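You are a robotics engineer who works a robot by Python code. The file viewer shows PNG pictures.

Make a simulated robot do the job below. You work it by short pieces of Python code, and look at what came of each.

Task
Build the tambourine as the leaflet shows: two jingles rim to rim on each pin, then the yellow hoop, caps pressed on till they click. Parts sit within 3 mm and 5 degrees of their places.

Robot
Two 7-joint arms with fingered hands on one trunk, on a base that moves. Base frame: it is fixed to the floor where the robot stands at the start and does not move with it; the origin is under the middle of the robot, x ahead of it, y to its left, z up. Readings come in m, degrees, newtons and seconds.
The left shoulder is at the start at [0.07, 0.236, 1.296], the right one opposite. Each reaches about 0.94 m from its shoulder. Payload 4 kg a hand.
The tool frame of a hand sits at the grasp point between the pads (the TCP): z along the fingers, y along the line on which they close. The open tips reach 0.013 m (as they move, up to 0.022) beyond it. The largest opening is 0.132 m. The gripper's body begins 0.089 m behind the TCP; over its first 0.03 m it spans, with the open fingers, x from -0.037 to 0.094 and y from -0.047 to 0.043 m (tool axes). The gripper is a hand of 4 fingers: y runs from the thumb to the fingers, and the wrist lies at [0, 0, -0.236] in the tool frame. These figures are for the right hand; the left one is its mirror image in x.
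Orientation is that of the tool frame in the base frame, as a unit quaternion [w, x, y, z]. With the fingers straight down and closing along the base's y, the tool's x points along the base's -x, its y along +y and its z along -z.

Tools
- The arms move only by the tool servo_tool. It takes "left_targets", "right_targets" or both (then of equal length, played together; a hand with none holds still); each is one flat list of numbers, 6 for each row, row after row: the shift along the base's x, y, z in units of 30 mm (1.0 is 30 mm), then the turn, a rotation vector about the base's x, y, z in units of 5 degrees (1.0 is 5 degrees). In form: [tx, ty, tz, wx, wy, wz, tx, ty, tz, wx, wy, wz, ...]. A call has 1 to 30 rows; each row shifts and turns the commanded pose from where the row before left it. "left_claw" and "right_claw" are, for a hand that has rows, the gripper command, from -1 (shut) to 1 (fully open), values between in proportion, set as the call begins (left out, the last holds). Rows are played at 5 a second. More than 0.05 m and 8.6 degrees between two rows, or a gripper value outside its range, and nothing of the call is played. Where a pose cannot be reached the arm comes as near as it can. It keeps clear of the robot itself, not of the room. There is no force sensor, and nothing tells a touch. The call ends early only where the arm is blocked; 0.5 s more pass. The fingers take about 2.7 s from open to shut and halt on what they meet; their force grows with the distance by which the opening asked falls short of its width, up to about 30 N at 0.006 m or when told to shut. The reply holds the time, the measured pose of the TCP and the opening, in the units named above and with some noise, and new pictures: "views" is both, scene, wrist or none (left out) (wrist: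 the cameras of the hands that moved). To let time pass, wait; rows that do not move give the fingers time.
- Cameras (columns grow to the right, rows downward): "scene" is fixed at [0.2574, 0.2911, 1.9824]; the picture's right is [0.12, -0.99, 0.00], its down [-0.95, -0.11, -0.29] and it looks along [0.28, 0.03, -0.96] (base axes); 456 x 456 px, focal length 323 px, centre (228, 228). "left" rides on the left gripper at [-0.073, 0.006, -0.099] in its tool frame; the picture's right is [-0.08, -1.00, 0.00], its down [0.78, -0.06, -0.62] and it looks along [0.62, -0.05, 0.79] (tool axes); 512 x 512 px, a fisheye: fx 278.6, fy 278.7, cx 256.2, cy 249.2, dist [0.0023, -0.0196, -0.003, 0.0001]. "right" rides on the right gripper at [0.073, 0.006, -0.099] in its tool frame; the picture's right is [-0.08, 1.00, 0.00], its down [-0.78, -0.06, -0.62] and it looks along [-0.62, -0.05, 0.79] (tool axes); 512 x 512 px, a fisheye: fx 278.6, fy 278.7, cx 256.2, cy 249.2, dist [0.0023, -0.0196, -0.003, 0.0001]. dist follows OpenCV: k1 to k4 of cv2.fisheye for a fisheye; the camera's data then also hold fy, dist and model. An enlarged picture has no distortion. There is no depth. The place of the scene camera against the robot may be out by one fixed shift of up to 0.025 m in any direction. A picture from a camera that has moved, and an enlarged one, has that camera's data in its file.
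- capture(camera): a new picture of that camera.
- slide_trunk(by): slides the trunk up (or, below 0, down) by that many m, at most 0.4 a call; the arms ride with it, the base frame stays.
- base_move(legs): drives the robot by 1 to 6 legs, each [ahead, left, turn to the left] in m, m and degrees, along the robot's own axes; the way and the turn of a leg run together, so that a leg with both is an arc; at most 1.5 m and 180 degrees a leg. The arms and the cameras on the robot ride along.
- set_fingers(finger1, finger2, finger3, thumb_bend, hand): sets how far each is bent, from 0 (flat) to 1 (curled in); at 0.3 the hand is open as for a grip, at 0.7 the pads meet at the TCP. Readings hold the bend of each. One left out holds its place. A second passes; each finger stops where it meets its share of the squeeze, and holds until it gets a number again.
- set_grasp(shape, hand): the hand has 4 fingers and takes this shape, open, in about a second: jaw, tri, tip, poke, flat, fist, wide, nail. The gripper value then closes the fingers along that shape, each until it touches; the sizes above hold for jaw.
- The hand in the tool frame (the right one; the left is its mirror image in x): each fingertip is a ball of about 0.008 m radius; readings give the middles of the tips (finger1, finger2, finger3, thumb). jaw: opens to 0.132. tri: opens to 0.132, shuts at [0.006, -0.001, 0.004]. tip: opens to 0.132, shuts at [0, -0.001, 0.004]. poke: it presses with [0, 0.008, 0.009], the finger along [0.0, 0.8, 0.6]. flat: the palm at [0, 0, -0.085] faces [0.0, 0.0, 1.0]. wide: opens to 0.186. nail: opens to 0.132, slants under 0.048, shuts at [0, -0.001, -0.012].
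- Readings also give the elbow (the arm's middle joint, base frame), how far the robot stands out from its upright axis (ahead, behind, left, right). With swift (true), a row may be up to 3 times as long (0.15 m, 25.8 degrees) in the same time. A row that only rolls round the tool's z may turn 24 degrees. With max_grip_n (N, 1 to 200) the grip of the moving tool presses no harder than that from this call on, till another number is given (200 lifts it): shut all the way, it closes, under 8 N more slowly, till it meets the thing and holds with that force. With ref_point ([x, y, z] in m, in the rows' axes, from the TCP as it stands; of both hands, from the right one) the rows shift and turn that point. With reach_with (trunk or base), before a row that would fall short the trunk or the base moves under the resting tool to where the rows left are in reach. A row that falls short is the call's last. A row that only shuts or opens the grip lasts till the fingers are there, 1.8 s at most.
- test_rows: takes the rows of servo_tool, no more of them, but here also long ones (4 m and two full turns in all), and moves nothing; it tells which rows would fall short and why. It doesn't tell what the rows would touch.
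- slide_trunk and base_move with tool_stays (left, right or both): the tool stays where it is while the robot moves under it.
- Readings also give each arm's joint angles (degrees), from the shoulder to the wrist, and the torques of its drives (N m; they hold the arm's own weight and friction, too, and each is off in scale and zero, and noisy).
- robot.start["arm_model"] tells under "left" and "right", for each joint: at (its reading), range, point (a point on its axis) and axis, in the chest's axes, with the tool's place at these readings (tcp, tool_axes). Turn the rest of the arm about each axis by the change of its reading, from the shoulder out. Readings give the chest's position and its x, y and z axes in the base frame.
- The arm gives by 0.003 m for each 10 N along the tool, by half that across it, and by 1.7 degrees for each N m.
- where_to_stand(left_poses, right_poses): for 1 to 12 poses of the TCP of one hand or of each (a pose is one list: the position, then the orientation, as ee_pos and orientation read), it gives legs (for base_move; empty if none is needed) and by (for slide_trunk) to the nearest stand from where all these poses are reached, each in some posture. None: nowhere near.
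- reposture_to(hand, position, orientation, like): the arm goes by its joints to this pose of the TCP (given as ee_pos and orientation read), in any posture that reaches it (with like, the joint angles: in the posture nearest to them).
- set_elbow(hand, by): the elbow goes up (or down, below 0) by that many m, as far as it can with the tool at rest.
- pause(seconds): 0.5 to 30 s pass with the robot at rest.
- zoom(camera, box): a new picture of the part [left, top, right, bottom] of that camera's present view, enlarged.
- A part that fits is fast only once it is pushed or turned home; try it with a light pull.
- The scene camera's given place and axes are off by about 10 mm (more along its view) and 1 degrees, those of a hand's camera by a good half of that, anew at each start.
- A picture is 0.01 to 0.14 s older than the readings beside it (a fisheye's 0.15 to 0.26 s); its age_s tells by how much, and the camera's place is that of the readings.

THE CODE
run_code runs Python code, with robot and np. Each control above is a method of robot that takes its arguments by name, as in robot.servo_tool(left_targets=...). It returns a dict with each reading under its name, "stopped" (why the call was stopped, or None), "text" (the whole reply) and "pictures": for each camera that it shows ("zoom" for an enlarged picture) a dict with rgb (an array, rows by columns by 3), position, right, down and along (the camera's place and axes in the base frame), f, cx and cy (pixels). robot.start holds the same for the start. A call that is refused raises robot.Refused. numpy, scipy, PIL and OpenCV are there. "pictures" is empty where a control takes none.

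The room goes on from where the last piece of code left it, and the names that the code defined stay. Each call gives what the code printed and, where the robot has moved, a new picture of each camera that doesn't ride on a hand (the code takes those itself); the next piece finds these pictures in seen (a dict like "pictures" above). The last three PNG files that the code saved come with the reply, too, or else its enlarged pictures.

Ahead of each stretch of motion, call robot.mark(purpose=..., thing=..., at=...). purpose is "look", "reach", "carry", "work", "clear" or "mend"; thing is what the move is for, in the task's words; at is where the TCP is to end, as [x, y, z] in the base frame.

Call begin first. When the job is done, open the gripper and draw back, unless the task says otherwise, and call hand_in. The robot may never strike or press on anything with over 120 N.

Request:
begin()

```text
The code runs in /workdir/runs/start0.
t: 0.0
left_ee_pos: [0.4217, 0.2405, 1.1566]
left_orientation: [0.0, 0.0, 1.0, 0.0]
left_finger_gap: 0.1318
left_shape: jaw
left_bend: [0.3, 0.3, 0.3, 0.3]
left_fingertips: [[-0.0236, 0.0742, 0.0048], [-0.0003, 0.0738, 0.0046], [0.0235, 0.074, 0.0047], [0.0005, -0.0764, 0.0036]]
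left_joint angles: [-21.9, 142.6, 36.9, 127.0, -58.5, 37.7, -104.4]
left_joint torques: [13.25, 5.33, 7.68, -3.06, -0.1, -0.03, 0.15]
left_elbow: [0.2024, 0.4288, 1.5549]
right_ee_pos: [0.3933, -0.1186, 1.1421]
right_orientation: [-0.001, -0.001, 1.0, 0.0]
right_finger_gap: 0.1321
right_shape: jaw
right_bend: [0.3, 0.3, 0.3, 0.3]
right_fingertips: [[0.0232, 0.0737, 0.0051], [-0.0005, 0.0739, 0.0054], [-0.0241, 0.0747, 0.0055], [0.0001, -0.0743, 0.0042]]
right_joint angles: [123.0, 33.8, -95.1, 127.6, -83.6, 29.7, 94.2]
right_joint torques: [14.53, -1.99, 7.13, -3.39, 0.15, 0.1, 0.08]
right_elbow: [0.3278, -0.4048, 1.4585]
trunk travel left (down, up): [-0.775, 0.165]
robot x, y, heading: [-0.0002, -0.002, 0.1]
stands out: [0.522, 0.288, 0.513, 0.469]
chest position: [0.0038, 0.0001, 1.2959]
chest axes: [[1.0, 0.0, -0.0029], [0.0, 1.0, -0.0004], [0.0029, 0.0004, 1.0]]
at 0 s; pictures: scene
```

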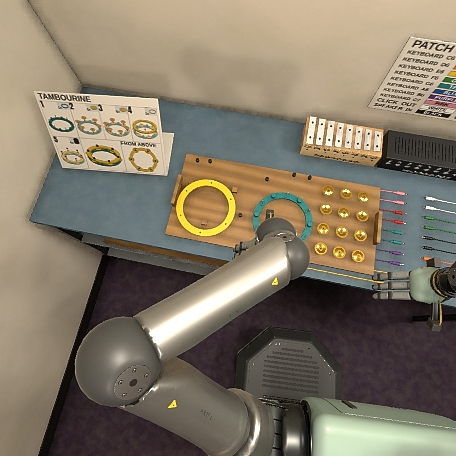

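```python
from PIL import Image
import cv2, json
def save(p,name,scale=1):
    im=Image.fromarray(np.asarray(p['rgb']).astype(np.uint8))
    if scale!=1: im=im.resize((int(im.width*scale),int(im.height*scale)),Image.LANCZOS)
    im.save(name)
print(robot.start.keys())
print(robot.start['arm_model'])
z=robot.zoom(camera='scene',box=[28,60,180,212])
print(z['text']); p=z['pictures']['zoom']; print({k:v for k,v in p.items() if k!='rgb'}, p['rgb'].shape)
save(p,'a.png',2)
z=robot.zoom(camera='scene',box=[160,130,290,260]);save(z['pictures']['zoom'],'b.png',2)
z=robot.zoom(camera='scene',box=[260,150,390,280]);save(z['pictures']['zoom'],'c.png',2)
```

```text
dict_keys(['stopped', 'text', 't', 'left_ee_pos', 'left_orientation', 'left_finger_gap', 'left_shape', 'left_bend', 'left_fingertips', 'left_joint angles', 'left_joint torques', 'left_elbow', 'right_ee_pos', 'right_orientation', 'right_finger_gap', 'right_shape', 'right_bend', 'right_fingertips', 'right_joint angles', 'right_joint torques', 'right_elbow', 'trunk travel left (down, up)', 'robot x, y, heading', 'stands out', 'chest position', 'chest axes', 'pictures', 'arm_model'])
{'left': {'at': [-21.92, 142.65, 36.9, 126.96, -58.53, 37.67, -104.42], 'range': [[-66.0, 170.0], [-23.0, 147.0], [-147.0, 147.0], [2.0, 144.0], [-84.0, 84.0], [-115.0, 115.0], [-172.0, 172.0]], 'point': [[0.0662, 0.1618, 0.0005], [0.0662, 0.235, 0.0006], [0.0969, 0.2982, 0.0775], [0.1961, 0.4307, 0.2584], [0.3669, 0.2279, 0.1626], [0.4137, 0.2399, 0.1008], [0.414, 0.2399, 0.0458]], 'axis': [[0.0, -1.0, -0.0004], [0.9288, 0.0001, -0.3706], [-0.2946, -0.6065, -0.7385], [0.3778, 0.6359, -0.6729], [-0.7632, -0.1976, -0.6152], [-0.2498, 0.9683, -0.0011], [-0.0052, -0.0003, 1.0]], 'slides': [False, False, False, False, False, False, False], 'tcp': [0.4149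, 0.24, -0.1356], 'tool_axes': [[-1.0, -0.0009, -0.0052], [-0.0009, 1.0, 0.0002], [0.0052, 0.0003, -1.0]]}, 'right': {'at': [122.95, 33.81, -95.1, 127.61, -83.62, 29.66, 94.25], 'range': [[-66.0, 170.0], [-23.0, 147.0], [-147.0, 147.0], [2.0, 144.0], [-84.0, 84.0], [-115.0, 115.0], [-172.0, 172.0]], 'point': [[0.0662, -0.1627, 0.0004], [0.0662, -0.236, 0.0004], [0.1387, -0.294, 0.0477], [0.324, -0.4033, 0.1652], [0.346, -0.1225, 0.154], [0.3851, -0.1196, 0.086], [0.3853, -0.1195, 0.031]], 'axis': [[0.0, -1.0, -0.0004], [0.5464, 0.0003, -0.8375], [0.6959, -0.5566, 0.4538], [-0.5028, 0.0736, 0.8613], [0.8642, 0.0641, 0.499], [-0.0742, 0.9972, 0.0004], [0.0048, 0.0008, -1.0]], 'slides': [False, False, False, False, False, False, False], 'tcp': [0.3862, -0.1194, -0.1503], 'tool_axes': [[-1.0, -0.0001, -0.0048], [-0.0001, 1.0, 0.0008], [0.0048, 0.0008, -1.0]]}}
3.00 times; it has an f, cx and cy of its own
{'position': array([0.2574, 0.2911, 1.9824]), 'right': array([ 0.1182, -0.993 ,  0.    ]), 'down': array([-0.9515, -0.1133, -0.2862]), 'along': array([ 0.2842,  0.0338, -0.9582]), 'f': 968.0, 'cx': 600.0, 'cy': 504.0, 'age_s': 0.023} (456, 456, 3)
at 0 s; pictures: a.png, b.png, c.png
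```

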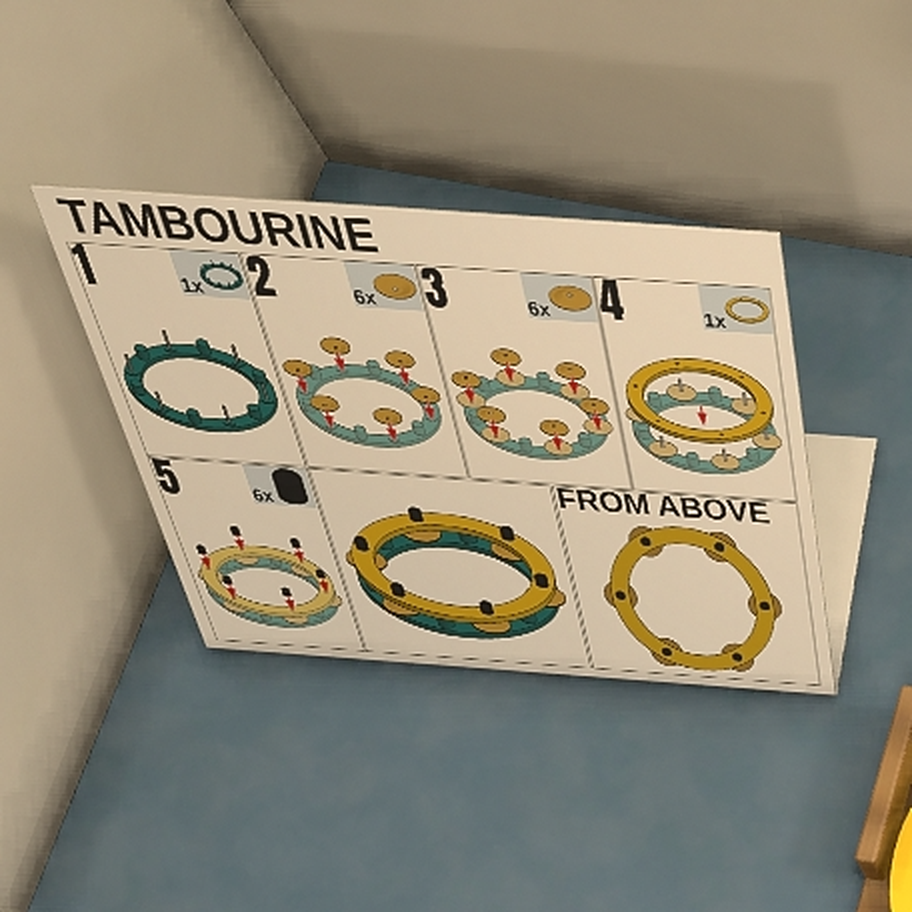

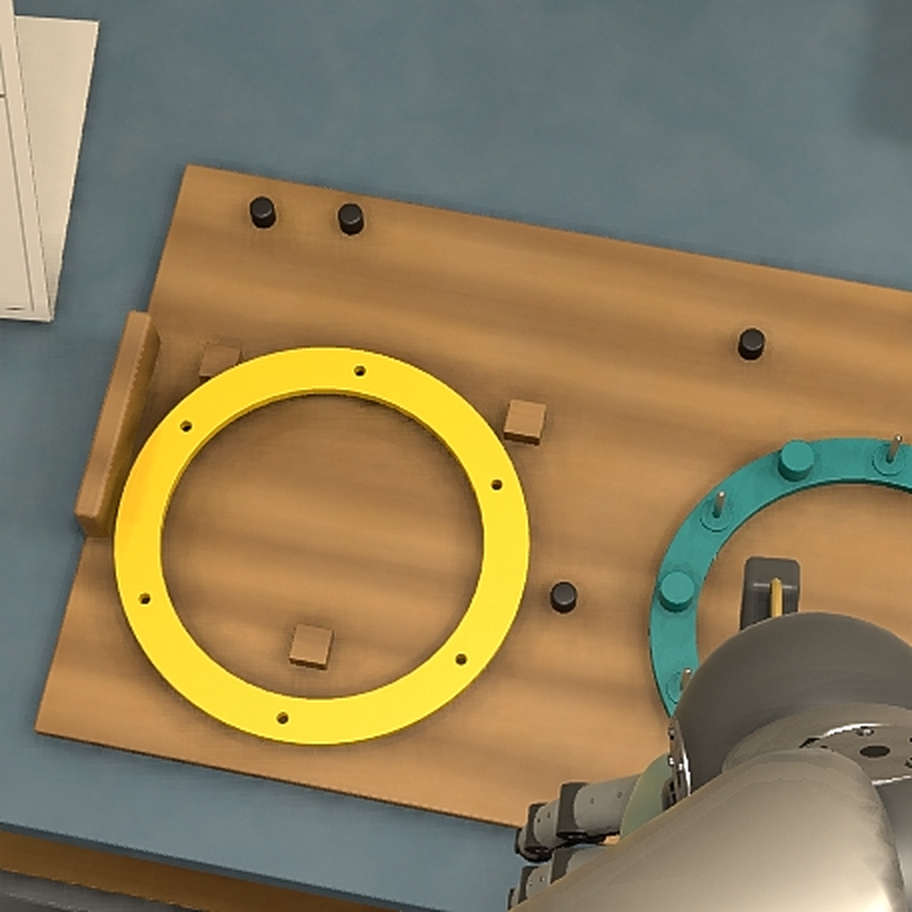

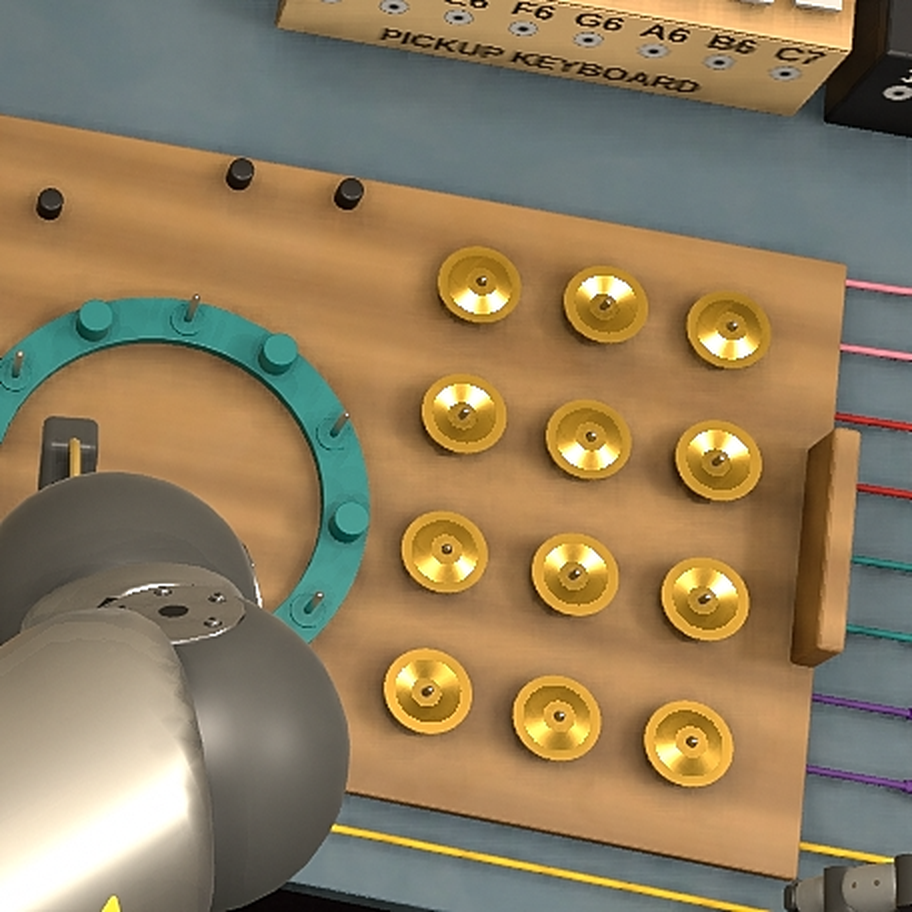

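```python
z=robot.zoom(camera='scene',box=[310,178,380,248]);save(z['pictures']['zoom'],'a.png',2)
for c,n in (('left','b.png'),('right','c.png')):
    r=robot.capture(camera=c); p=r['pictures'][c]; print({k:v for k,v in p.items() if k!='rgb'}); save(p,n,2)
```

```text
{'position': array([0.4969, 0.2477, 1.256 ]), 'right': array([ 7.930e-02, -9.968e-01,  5.000e-04]), 'down': array([-0.7852, -0.0621,  0.6161]), 'along': array([-0.6141, -0.0493, -0.7877]), 'f': 278.6, 'cx': 256.2, 'cy': 249.2, 'fy': 278.7, 'dist': array([ 0.0023, -0.0196, -0.003 ,  0.0001]), 'model': 'fisheye', 'age_s': 0.209}
{'position': array([ 0.3207, -0.1145,  1.2424]), 'right': array([7.68e-02, 9.97e-01, 4.00e-04]), 'down': array([ 0.7853, -0.0607,  0.6161]), 'along': array([ 0.6144, -0.047 , -0.7877]), 'f': 278.6, 'cx': 256.2, 'cy': 249.2, 'fy': 278.7, 'dist': array([ 0.0023, -0.0196, -0.003 ,  0.0001]), 'model': 'fisheye', 'age_s': 0.241}
at 0 s; pictures: a.png, b.png, c.png
```

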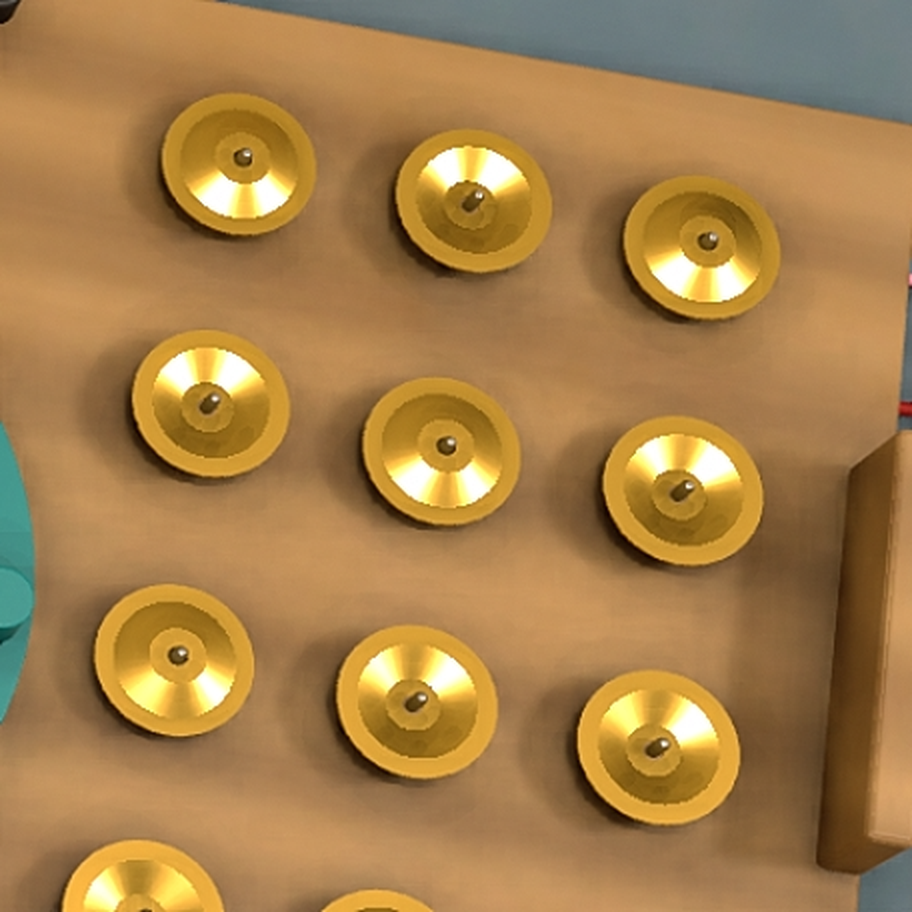

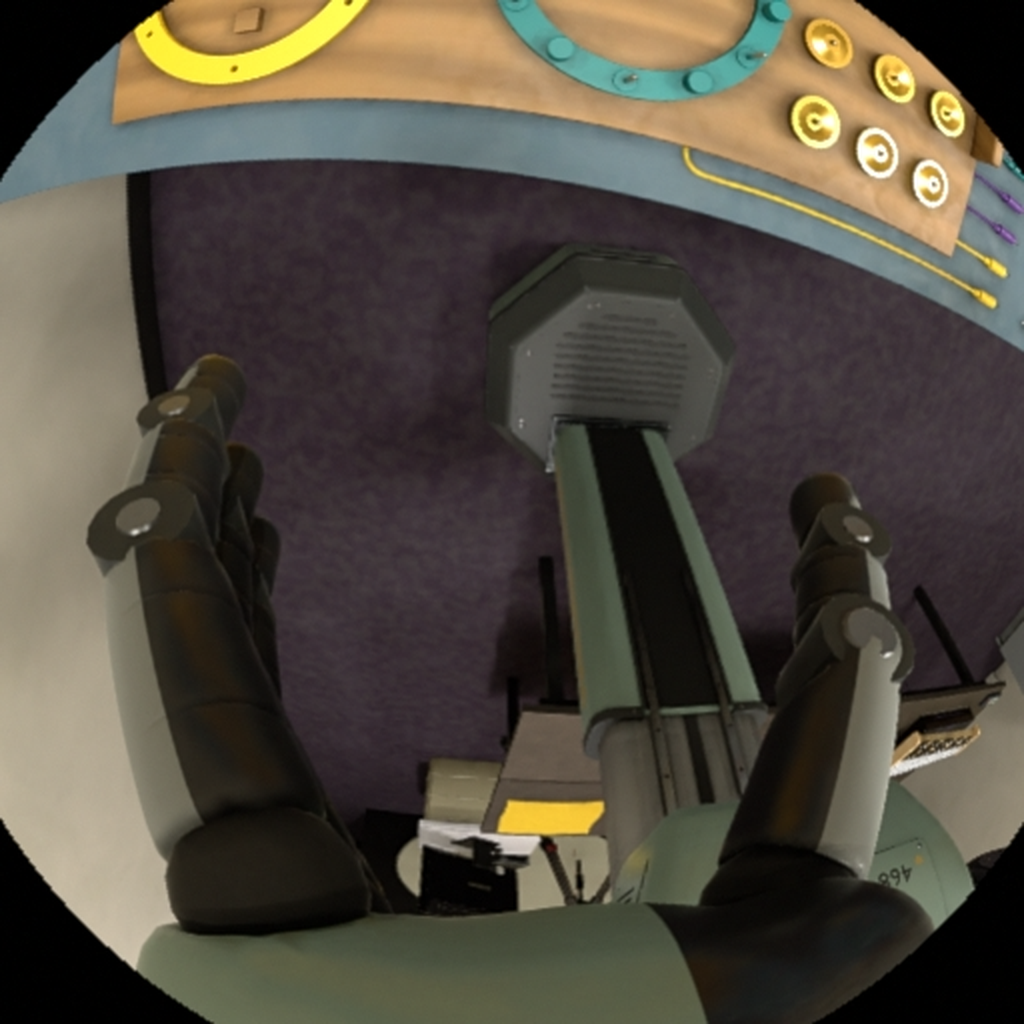

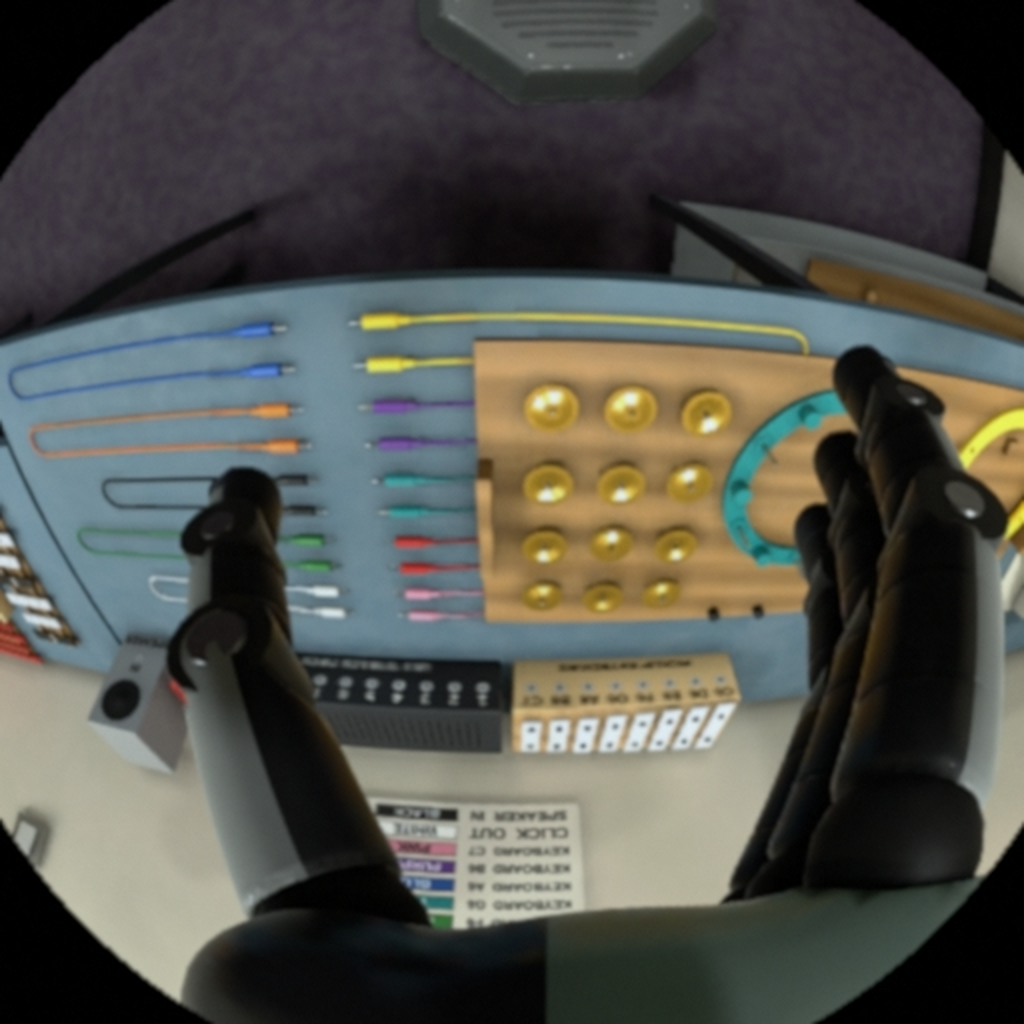

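```python
z=robot.zoom(camera='scene',box=[72,98,142,168]);save(z['pictures']['zoom'],'a.png',2)
z=robot.zoom(camera='left',box=[380,0,490,110]);save(z['pictures']['zoom'],'b.png',2)
z=robot.zoom(camera='right',box=[240,180,380,320]);save(z['pictures']['zoom'],'c.png',2)
print({k:v for k,v in z['pictures']['zoom'].items() if k!='rgb'})
```

```text
{'position': array([ 0.3207, -0.1145,  1.2424]), 'right': array([7.68e-02, 9.97e-01, 4.00e-04]), 'down': array([ 0.7853, -0.0607,  0.6161]), 'along': array([ 0.6144, -0.047 , -0.7877]), 'f': 928.7, 'cx': 56.6, 'cy': 252.7, 'age_s': 0.241}
at 0 s; pictures: a.png, b.png, c.png
```

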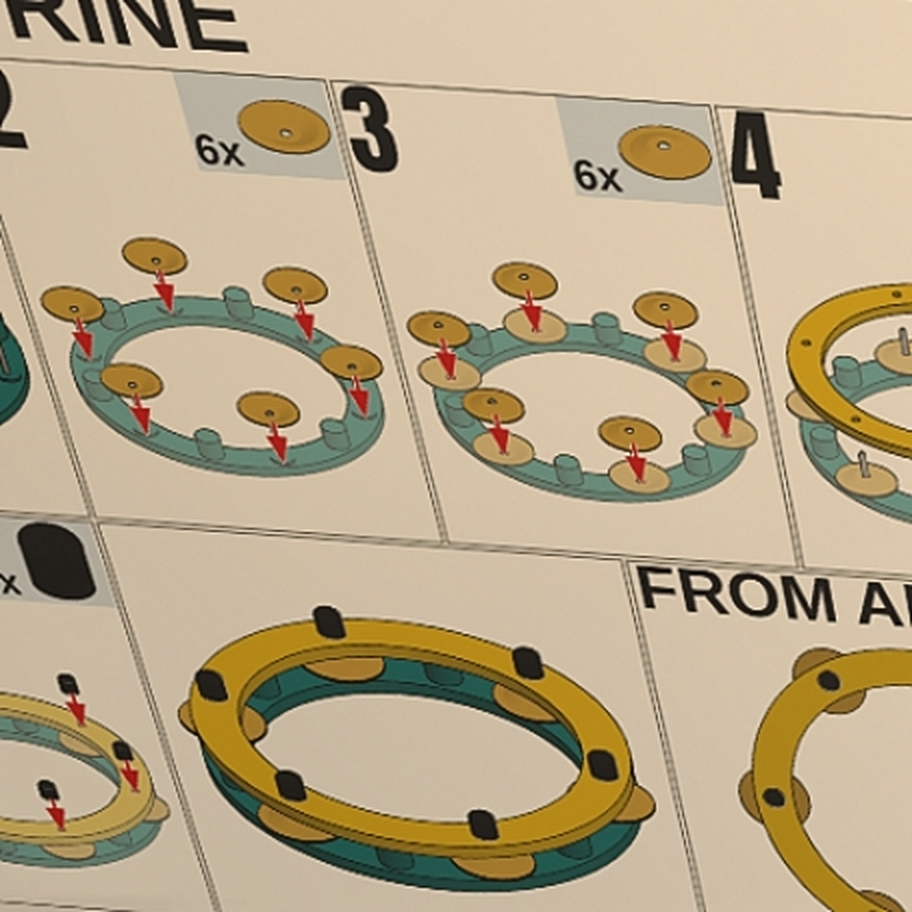

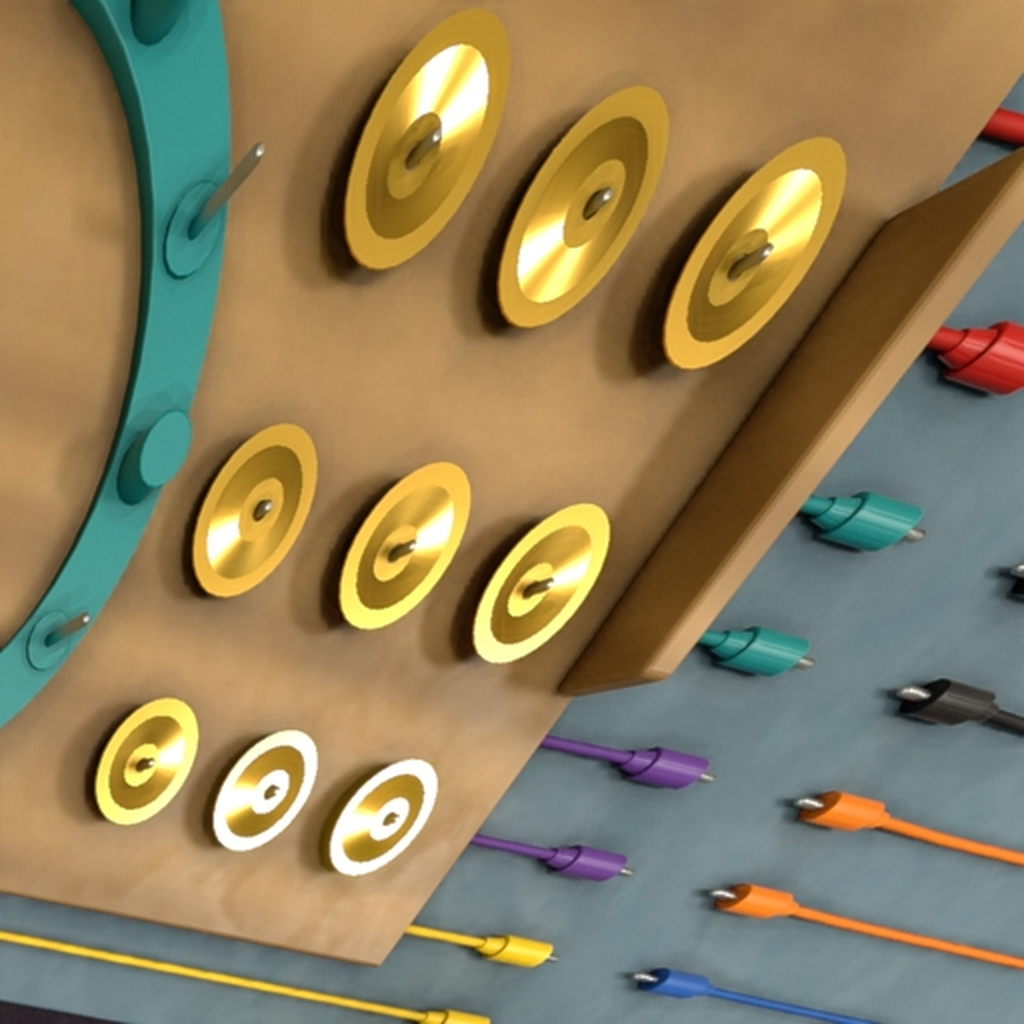

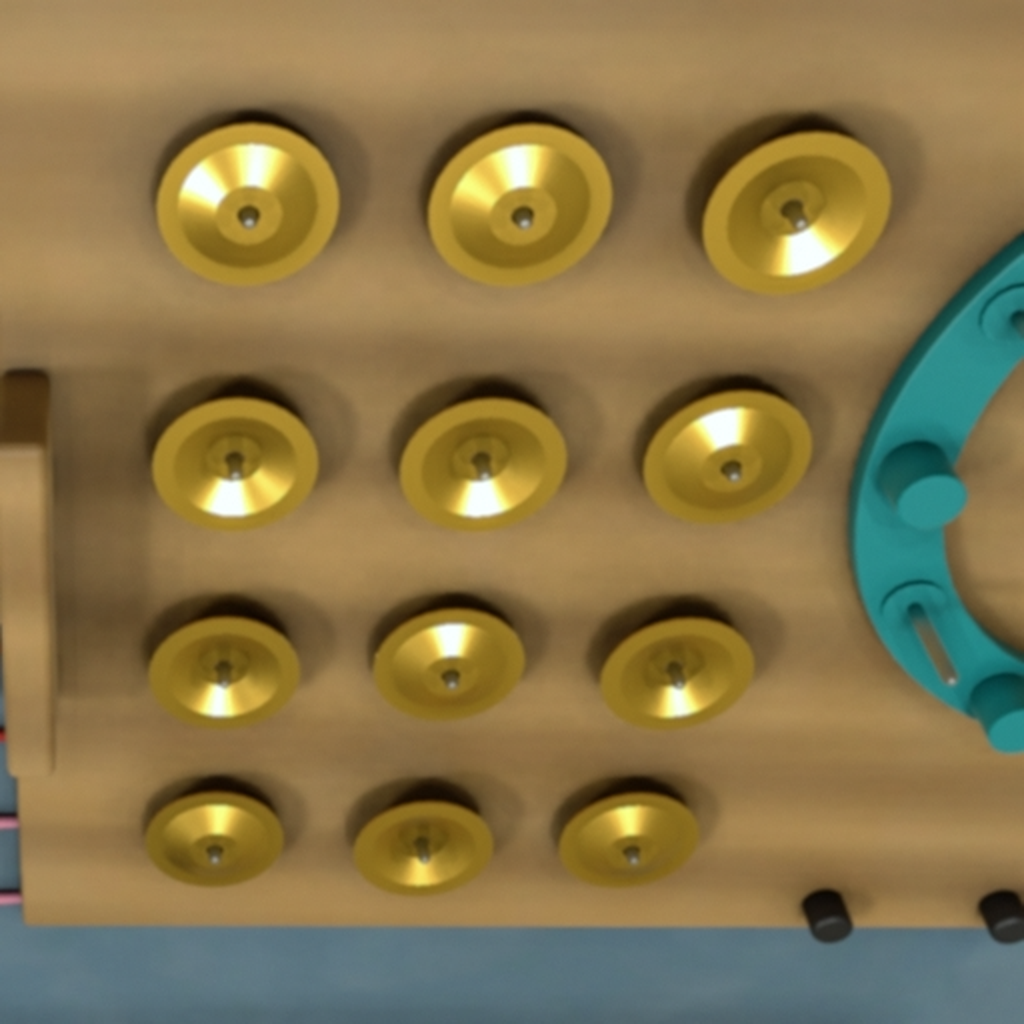

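```python
from scipy.spatial.transform import Rotation as Rot
from scipy.optimize import least_squares
np.set_printoptions(precision=4,suppress=True,linewidth=160)
def camR(p):
    R=np.array([p['right'],p['down'],p['along']],float).T
    U,_,Vt=np.linalg.svd(R); return U@Vt
def ray(p,uv):
    uv=np.atleast_2d(np.array(uv,float))
    if p.get('model')=='fisheye':
        x=(uv[:,0]-p['cx'])/p['f']; y=(uv[:,1]-p['cy'])/p['fy']; td=np.hypot(x,y); k=p['dist']; t=td.copy()
        for i in range(20): t=td/(1+k[0]*t**2+k[1]*t**4+k[2]*t**6+k[3]*t**8)
        d=np.stack([np.sin(t)*x/td,np.sin(t)*y/td,np.cos(t)],1)
    else:
        d=np.stack([(uv[:,0]-p['cx'])/p['f'],(uv[:,1]-p['cy'])/p.get('fy',p['f']),np.ones(len(uv))],1)
    d=d@camR(p).T
    return d/np.linalg.norm(d,axis=1,keepdims=True)
def proj(p,X):
    X=np.atleast_2d(np.array(X,float)); c=(X-p['position'])@camR(p)
    if p.get('model')=='fisheye':
        r=np.hypot(c[:,0],c[:,1]); t=np.arctan2(r,c[:,2]); k=p['dist']; td=t*(1+k[0]*t**2+k[1]*t**4+k[2]*t**6+k[3]*t**8)
        return np.stack([p['cx']+p['f']*td*c[:,0]/r,p['cy']+p['fy']*td*c[:,1]/r],1)
    return np.stack([p['cx']+p['f']*c[:,0]/c[:,2],p['cy']+p.get('fy',p['f'])*c[:,1]/c[:,2]],1)
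def onz(p,uv,z):
    d=ray(p,uv); return p['position']+d*((z-p['position'][2])/d[:,2])[:,None]
def tri(obs):
    A=np.zeros((3,3));b=np.zeros(3)
    for p,uv in obs:
        d=ray(p,uv)[0];M=np.eye(3)-np.outer(d,d);A+=M;b+=M@p['position']
    X=np.linalg.solve(A,b)
    return X,[np.linalg.norm(np.cross(X-p['position'],ray(p,uv)[0])) for p,uv in obs]
def Z(cam,box): return robot.zoom(camera=cam,box=[float(b) for b in box])['pictures']['zoom']
S1=Z('scene',[260,150,390,280]); S2=Z('scene',[160,130,290,260]); R1=Z('right',[240,180,380,320]); L1=Z('left',[380,0,490,110])
s=np.array([(482,282),(605,304),(732,326),(465,412),(591,436),(720,459),(447,549),(575,573),(706,598),(429,690),(559,716),(692,742)])/2
r=np.array([(633,856),(423,856),(215,855),(678,681),(451,680),(223,677),(733,472),(483,472),(235,471),(800,221),(524,218),(249,218)])/2
l=np.array([(0,0)]*3+[(436,137),(605,197),(767,251),(266,507),(410,547),(549,584),(149,763),(273,791),(395,818)])/2
for i in range(12):
    print(i,*tri([(S1,s[i]),(R1,r[i])]), *(tri([(L1,l[i]),(R1,r[i])]) if i>2 else ''))
```

```text
0 [ 0.7562 -0.0065  0.8864] [np.float64(0.01743369141224164), np.float64(0.017433691412241444)]
1 [ 0.752  -0.0688  0.886 ] [np.float64(0.018238577707261824), np.float64(0.018238577707261786)]
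2 [ 0.7475 -0.1315  0.886 ] [np.float64(0.02000311657802965), np.float64(0.020003116578029605)]
3 [ 0.6815 -0.001   0.8905] [np.float64(0.015943709266745775), np.float64(0.015943709266745928)] [0.6973 0.0176 0.8575] [np.float64(0.0006177608654457223), np.float64(0.0006177608654457408)]
4 [ 0.6755 -0.0626  0.8921] [np.float64(0.017066422016654245), np.float64(0.017066422016654183)] [ 0.6928 -0.0466  0.8565] [np.float64(0.000617549964644439), np.float64(0.0006175499646445429)]
5 [ 0.6707 -0.1248  0.8921] [np.float64(0.018979718905932447), np.float64(0.01897971890593222)] [ 0.6886 -0.1115  0.8551] [np.float64(0.0010920688381482054), np.float64(0.0010920688381482985)]
6 [0.6063 0.0044 0.8964] [np.float64(0.01367968947653784), np.float64(0.013679689476537549)] [0.6233 0.0235 0.8576] [np.float64(0.0009048253947665392), np.float64(0.0009048253947664057)]
7 [ 0.6    -0.0565  0.8995] [np.float64(0.014814824942223663), np.float64(0.014814824942223753)] [ 0.6189 -0.041   0.8567] [np.float64(0.0007902374155099375), np.float64(0.0007902374155099623)]
8 [ 0.593  -0.1168  0.9036] [np.float64(0.016596898610255727), np.float64(0.016596898610255723)] [ 0.6142 -0.1055  0.8563] [np.float64(0.001096132066525353), np.float64(0.0010961320665253667)]
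9 [0.5328 0.0094 0.9035] [np.float64(0.010863628400156644), np.float64(0.010863628400156406)] [0.5495 0.0294 0.8583] [np.float64(0.001097502073880573), np.float64(0.0010975020738806956)]
10 [ 0.525  -0.0504  0.9095] [np.float64(0.0120106814846673), np.float64(0.012010681484667338)] [ 0.5449 -0.035   0.8565] [np.float64(0.001293485311520943), np.float64(0.0012934853115209126)]
11 [ 0.5168 -0.1087  0.9182] [np.float64(0.013600428280922226), np.float64(0.013600428280922155)] [ 0.5402 -0.0997  0.8564] [np.float64(0.0015243352058878668), np.float64(0.0015243352058878252)]
at 0 s; pictures: 012_zoom.png, 013_zoom.png, 014_zoom.png
```

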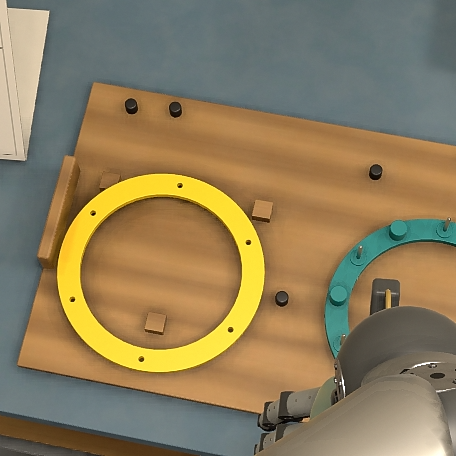

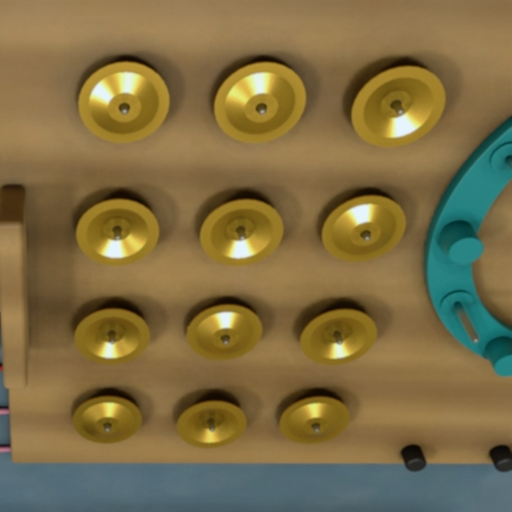

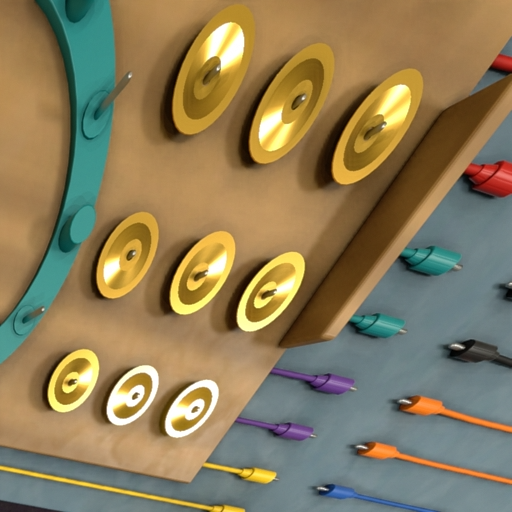

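```python
L2=Z('left',[240,0,400,70]); save(L2,'a.png',2)
R2=Z('right',[355,185,465,310]); save(R2,'b.png',2)
L3=Z('left',[60,0,190,60]); save(L3,'c.png',2)
for p in (L2,R2,L3): print(p['rgb'].shape,p['f'],p['cx'],p['cy'],p['along'])
```

```text
(512, 512, 3) 524.6 43.3 859.0 [-0.6141 -0.0493 -0.7877]
(512, 512, 3) 862.6 -319.9 262.7 [ 0.6144 -0.047  -0.7877]
(512, 512, 3) 276.3 592.3 592.3 [-0.6141 -0.0493 -0.7877]
at 0 s; pictures: a.png, b.png, c.png
```

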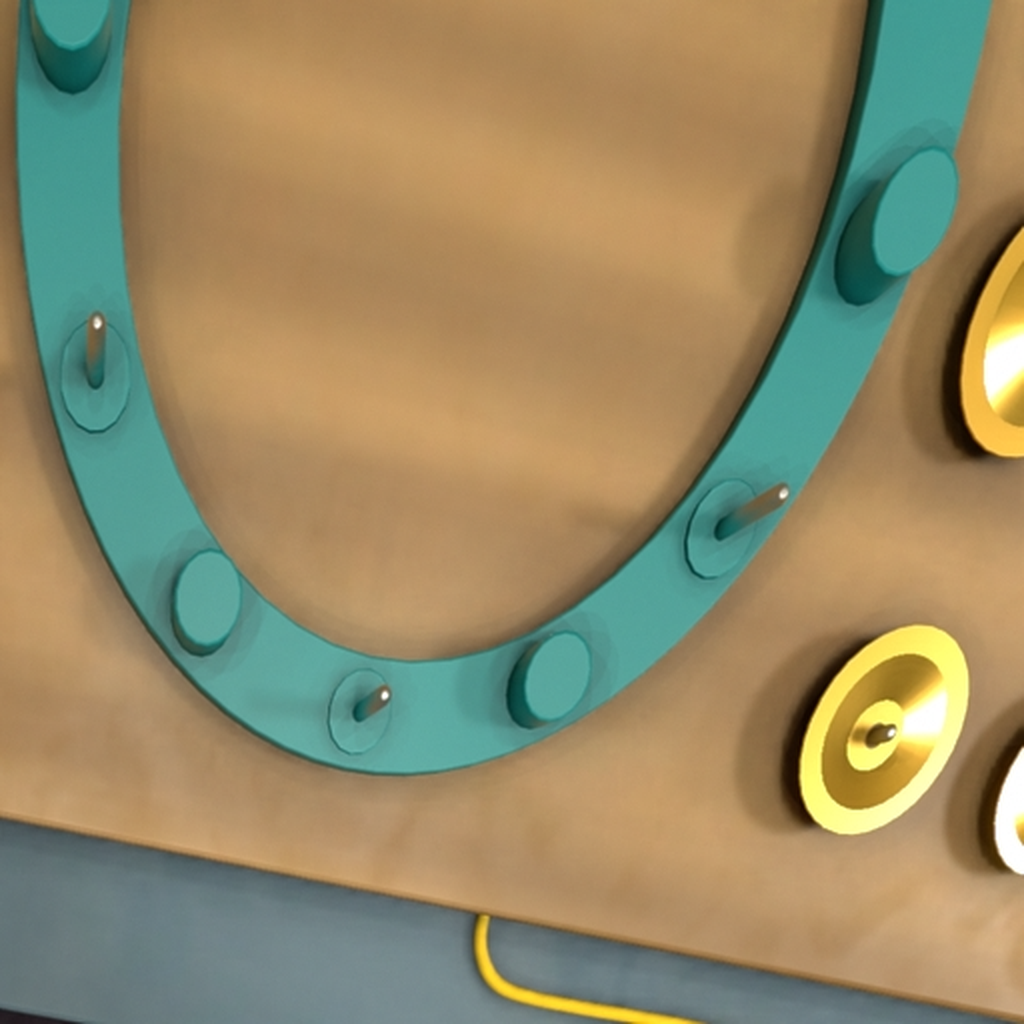

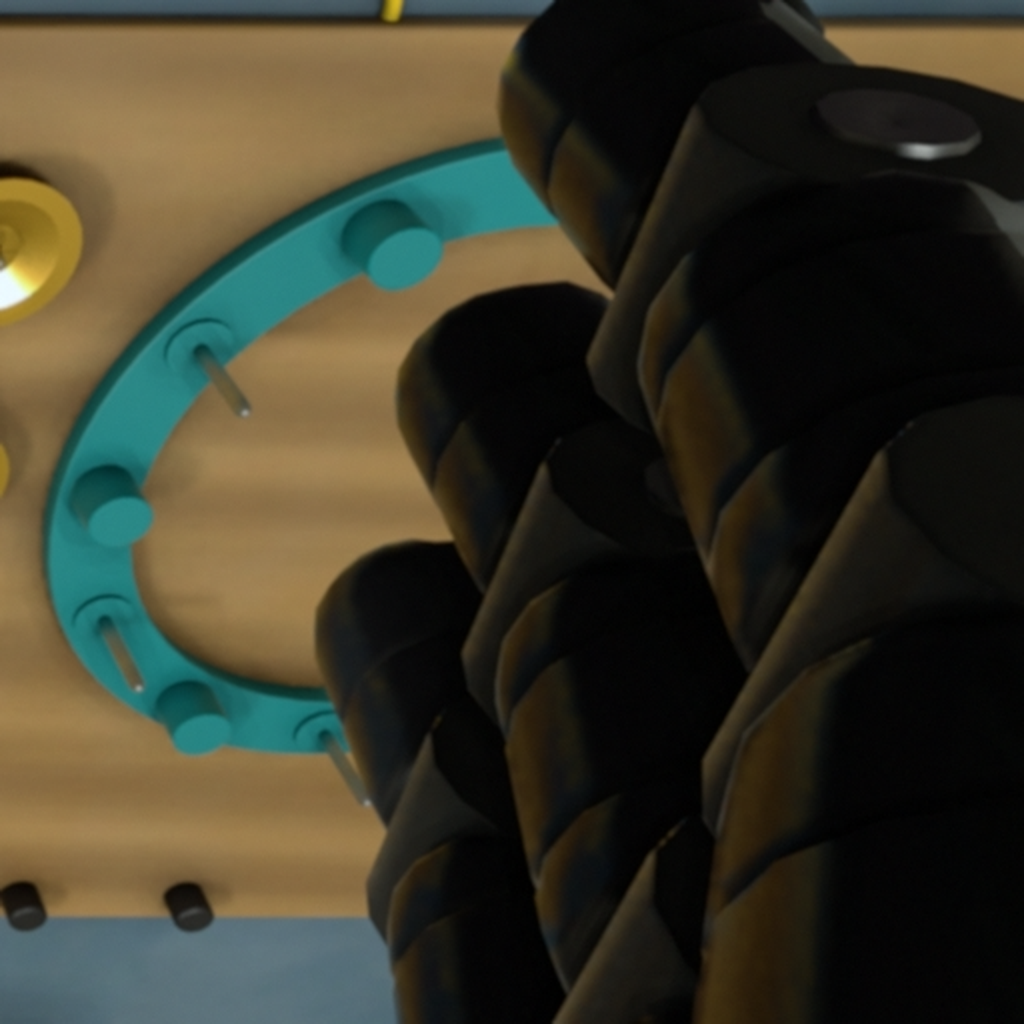

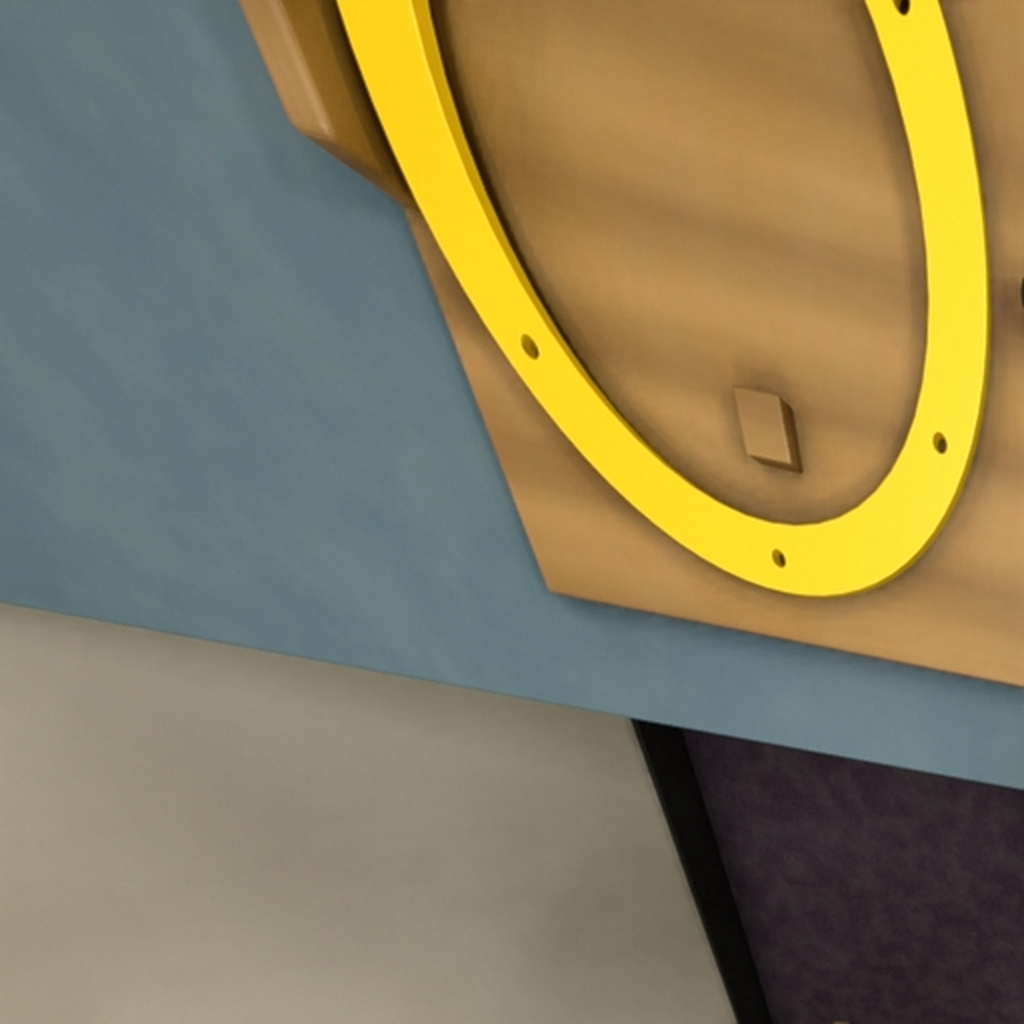

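```python
r=robot.capture(camera='right'); print(r.keys(), r['text'])
def meta(p,cam):
    m={k:v for k,v in p.items() if k!='rgb'}; m['cam']=cam; return m
OBS=[]
def add(p,cam,d,sc=2,sig=1.0):
    m=meta(p,cam)
    for k,uv in d.items(): OBS.append((m,k,np.array(uv,float)/sc,sig))
add(S1,'scene',{f'j{i}':s[i]*2 for i in range(12)})
r_=np.array([(633,856),(423,856),(215,855),(678,681),(451,680),(223,677),(733,472),(483,472),(235,471),(800,221),(524,218),(249,218)])
add(R1,'right',{f'j{i}':r_[i] for i in range(12)})
add(L1,'left',{f'j{i}':l[i]*2 for i in range(3,12)})
add(L2,'left',dict(At=(782,493),Ab=(722,528),Et=(97,321),Eb=(95,380),Ft=(384,694),Fb=(360,713),j9=(888,733)))
add(R2,'right',dict(At=(245,412),Ab=(201,351),Bt=(138,688),Bb=(104,622),Ct=(366,802),Cb=(323,735),c5=(28,916),c4=(193,917)))
add(S1,'scene',dict(At=(319,596),Ab=(309,610),Bt=(343,416),Bb=(334,432),Ct=(197,298),Cb=(189,319),c5=(350,188),c4=(241,168),tNR=(797,878),tFR=(846,265)))
add(L1,'left',dict(At=(85,620),Ab=(53,638),Bt=(260,150),Bb=(196,228),tNR=(381,965)))
add(R1,'right',dict(tFR=(24,923)))
add(S2,'scene',dict(Et=(687,671),tNL=(36,731),h1=(497,484),h2=(461,659),h3=(282,718),h4=(145,599)))
add(L3,'left',dict(tNL=(548,590),h1=(903,5),h2=(939,442),h3=(779,558),h4=(529,346)))
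CAL={c:np.zeros(6) for c in ('scene','left','right')}
def corr(m,cam=None,c=None):
    cam=cam or m['cam']; c=CAL[cam] if c is None else c
    R=camR(m); R2=R@Rot.from_rotvec(c[:3]).as_matrix()
    q=dict(m); q['position']=np.array(m['position'])+R@c[3:]; q['right'],q['down'],q['along']=R2.T; return q
def BA(OBS,verbose=True):
    names=[k for k in dict.fromkeys(o[1] for o in OBS) if len({tuple(np.round(o[0]['position'],3)) for o in OBS if o[1]==k})>1]
    O=[o for o in OBS if o[1] in names]
    X0=np.array([tri([(corr(o[0]),o[2]) for o in O if o[1]==k])[0] for k in names])
    cams=['scene','left','right']
    pri={'scene':np.r_[[0.017]*3,[0.02]*3],'left':np.r_[[0.007]*3,[0.004]*3],'right':np.r_[[0.007]*3,[0.004]*3]}
    def f(x):
        c={k:x[6*i:6*i+6] for i,k in enumerate(cams)}; X=x[18:].reshape(-1,3); cache={}; res=[]
        for m,k,uv,sg in O:
            if id(m) not in cache: cache[id(m)]=corr(m,c=c[m['cam']])
            res.append((proj(cache[id(m)],X[names.index(k)])[0]-uv)/sg)
        return np.r_[np.concatenate(res),np.concatenate([c[k]/pri[k] for k in cams])]
    sol=least_squares(f,np.r_[np.concatenate([CAL[k] for k in cams]),X0.ravel()],x_scale=0.001)
    for i,k in enumerate(cams): CAL[k]=sol.x[6*i:6*i+6]
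    if verbose: print('rms',np.sqrt(np.mean(sol.fun[:-18]**2)),'max',np.abs(sol.fun[:-18]).max(),CAL)
    return dict(zip(names,sol.x[18:].reshape(-1,3)))
P=BA(OBS)
for k,v in P.items(): print(k,v)
```

```text
dict_keys(['stopped', 'text', 'taken', 'pictures']) taken
rms 0.33833769131042246 max 1.4390557446026833 {'scene': array([-0.0101, -0.0196, -0.0027, -0.0074, -0.0076,  0.0214]), 'left': array([ 0.0021, -0.0033,  0.002 , -0.0015,  0.0012, -0.0005]), 'right': array([-0.0007, -0.0022, -0.0034, -0.0018,  0.    ,  0.0006])}
j0 [0.7731 0.0101 0.8544]
j1 [ 0.769  -0.0546  0.8537]
j2 [ 0.7636 -0.1194  0.8542]
j3 [0.6995 0.0158 0.854 ]
j4 [ 0.6944 -0.0488  0.8536]
j5 [ 0.6899 -0.1141  0.8528]
j6 [0.6249 0.0218 0.8539]
j7 [ 0.62   -0.0431  0.8535]
j8 [ 0.6149 -0.108   0.8538]
j9 [0.5503 0.0278 0.8544]
j10 [ 0.5454 -0.037   0.8532]
j11 [ 0.5403 -0.1021  0.8538]
At [0.5858 0.0886 0.8771]
Ab [0.5859 0.0885 0.8479]
Et [0.6025 0.2551 0.8646]
Bt [0.682  0.0812 0.8767]
Bb [0.6818 0.081  0.8477]
Ct [0.7365 0.1606 0.8763]
Cb [0.7367 0.1601 0.8473]
c5 [0.8219 0.0808 0.8466]
c4 [0.827  0.1392 0.8462]
tNR [ 0.4821 -0.1619  0.8332]
tFR [ 0.8135 -0.1852  0.8365]
tNL [0.5378 0.5836 0.8422]
h1 [0.698  0.3648 0.845 ]
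h2 [0.6006 0.3707 0.8467]
h3 [0.5581 0.4578 0.8464]
h4 [0.6111 0.5368 0.8544]
at 0 s; pictures: none, as the robot has not moved
```

```python
S3=Z('scene',[168,170,244,246]); save(S3,'a.png',2)
S4=Z('scene',[180,145,220,185]); save(S4,'b.png',2)
L4=Z('left',[95,0,175,45]); save(L4,'c.png',2)
```

```text
at 0 s; pictures: a.png, b.png, c.png
```

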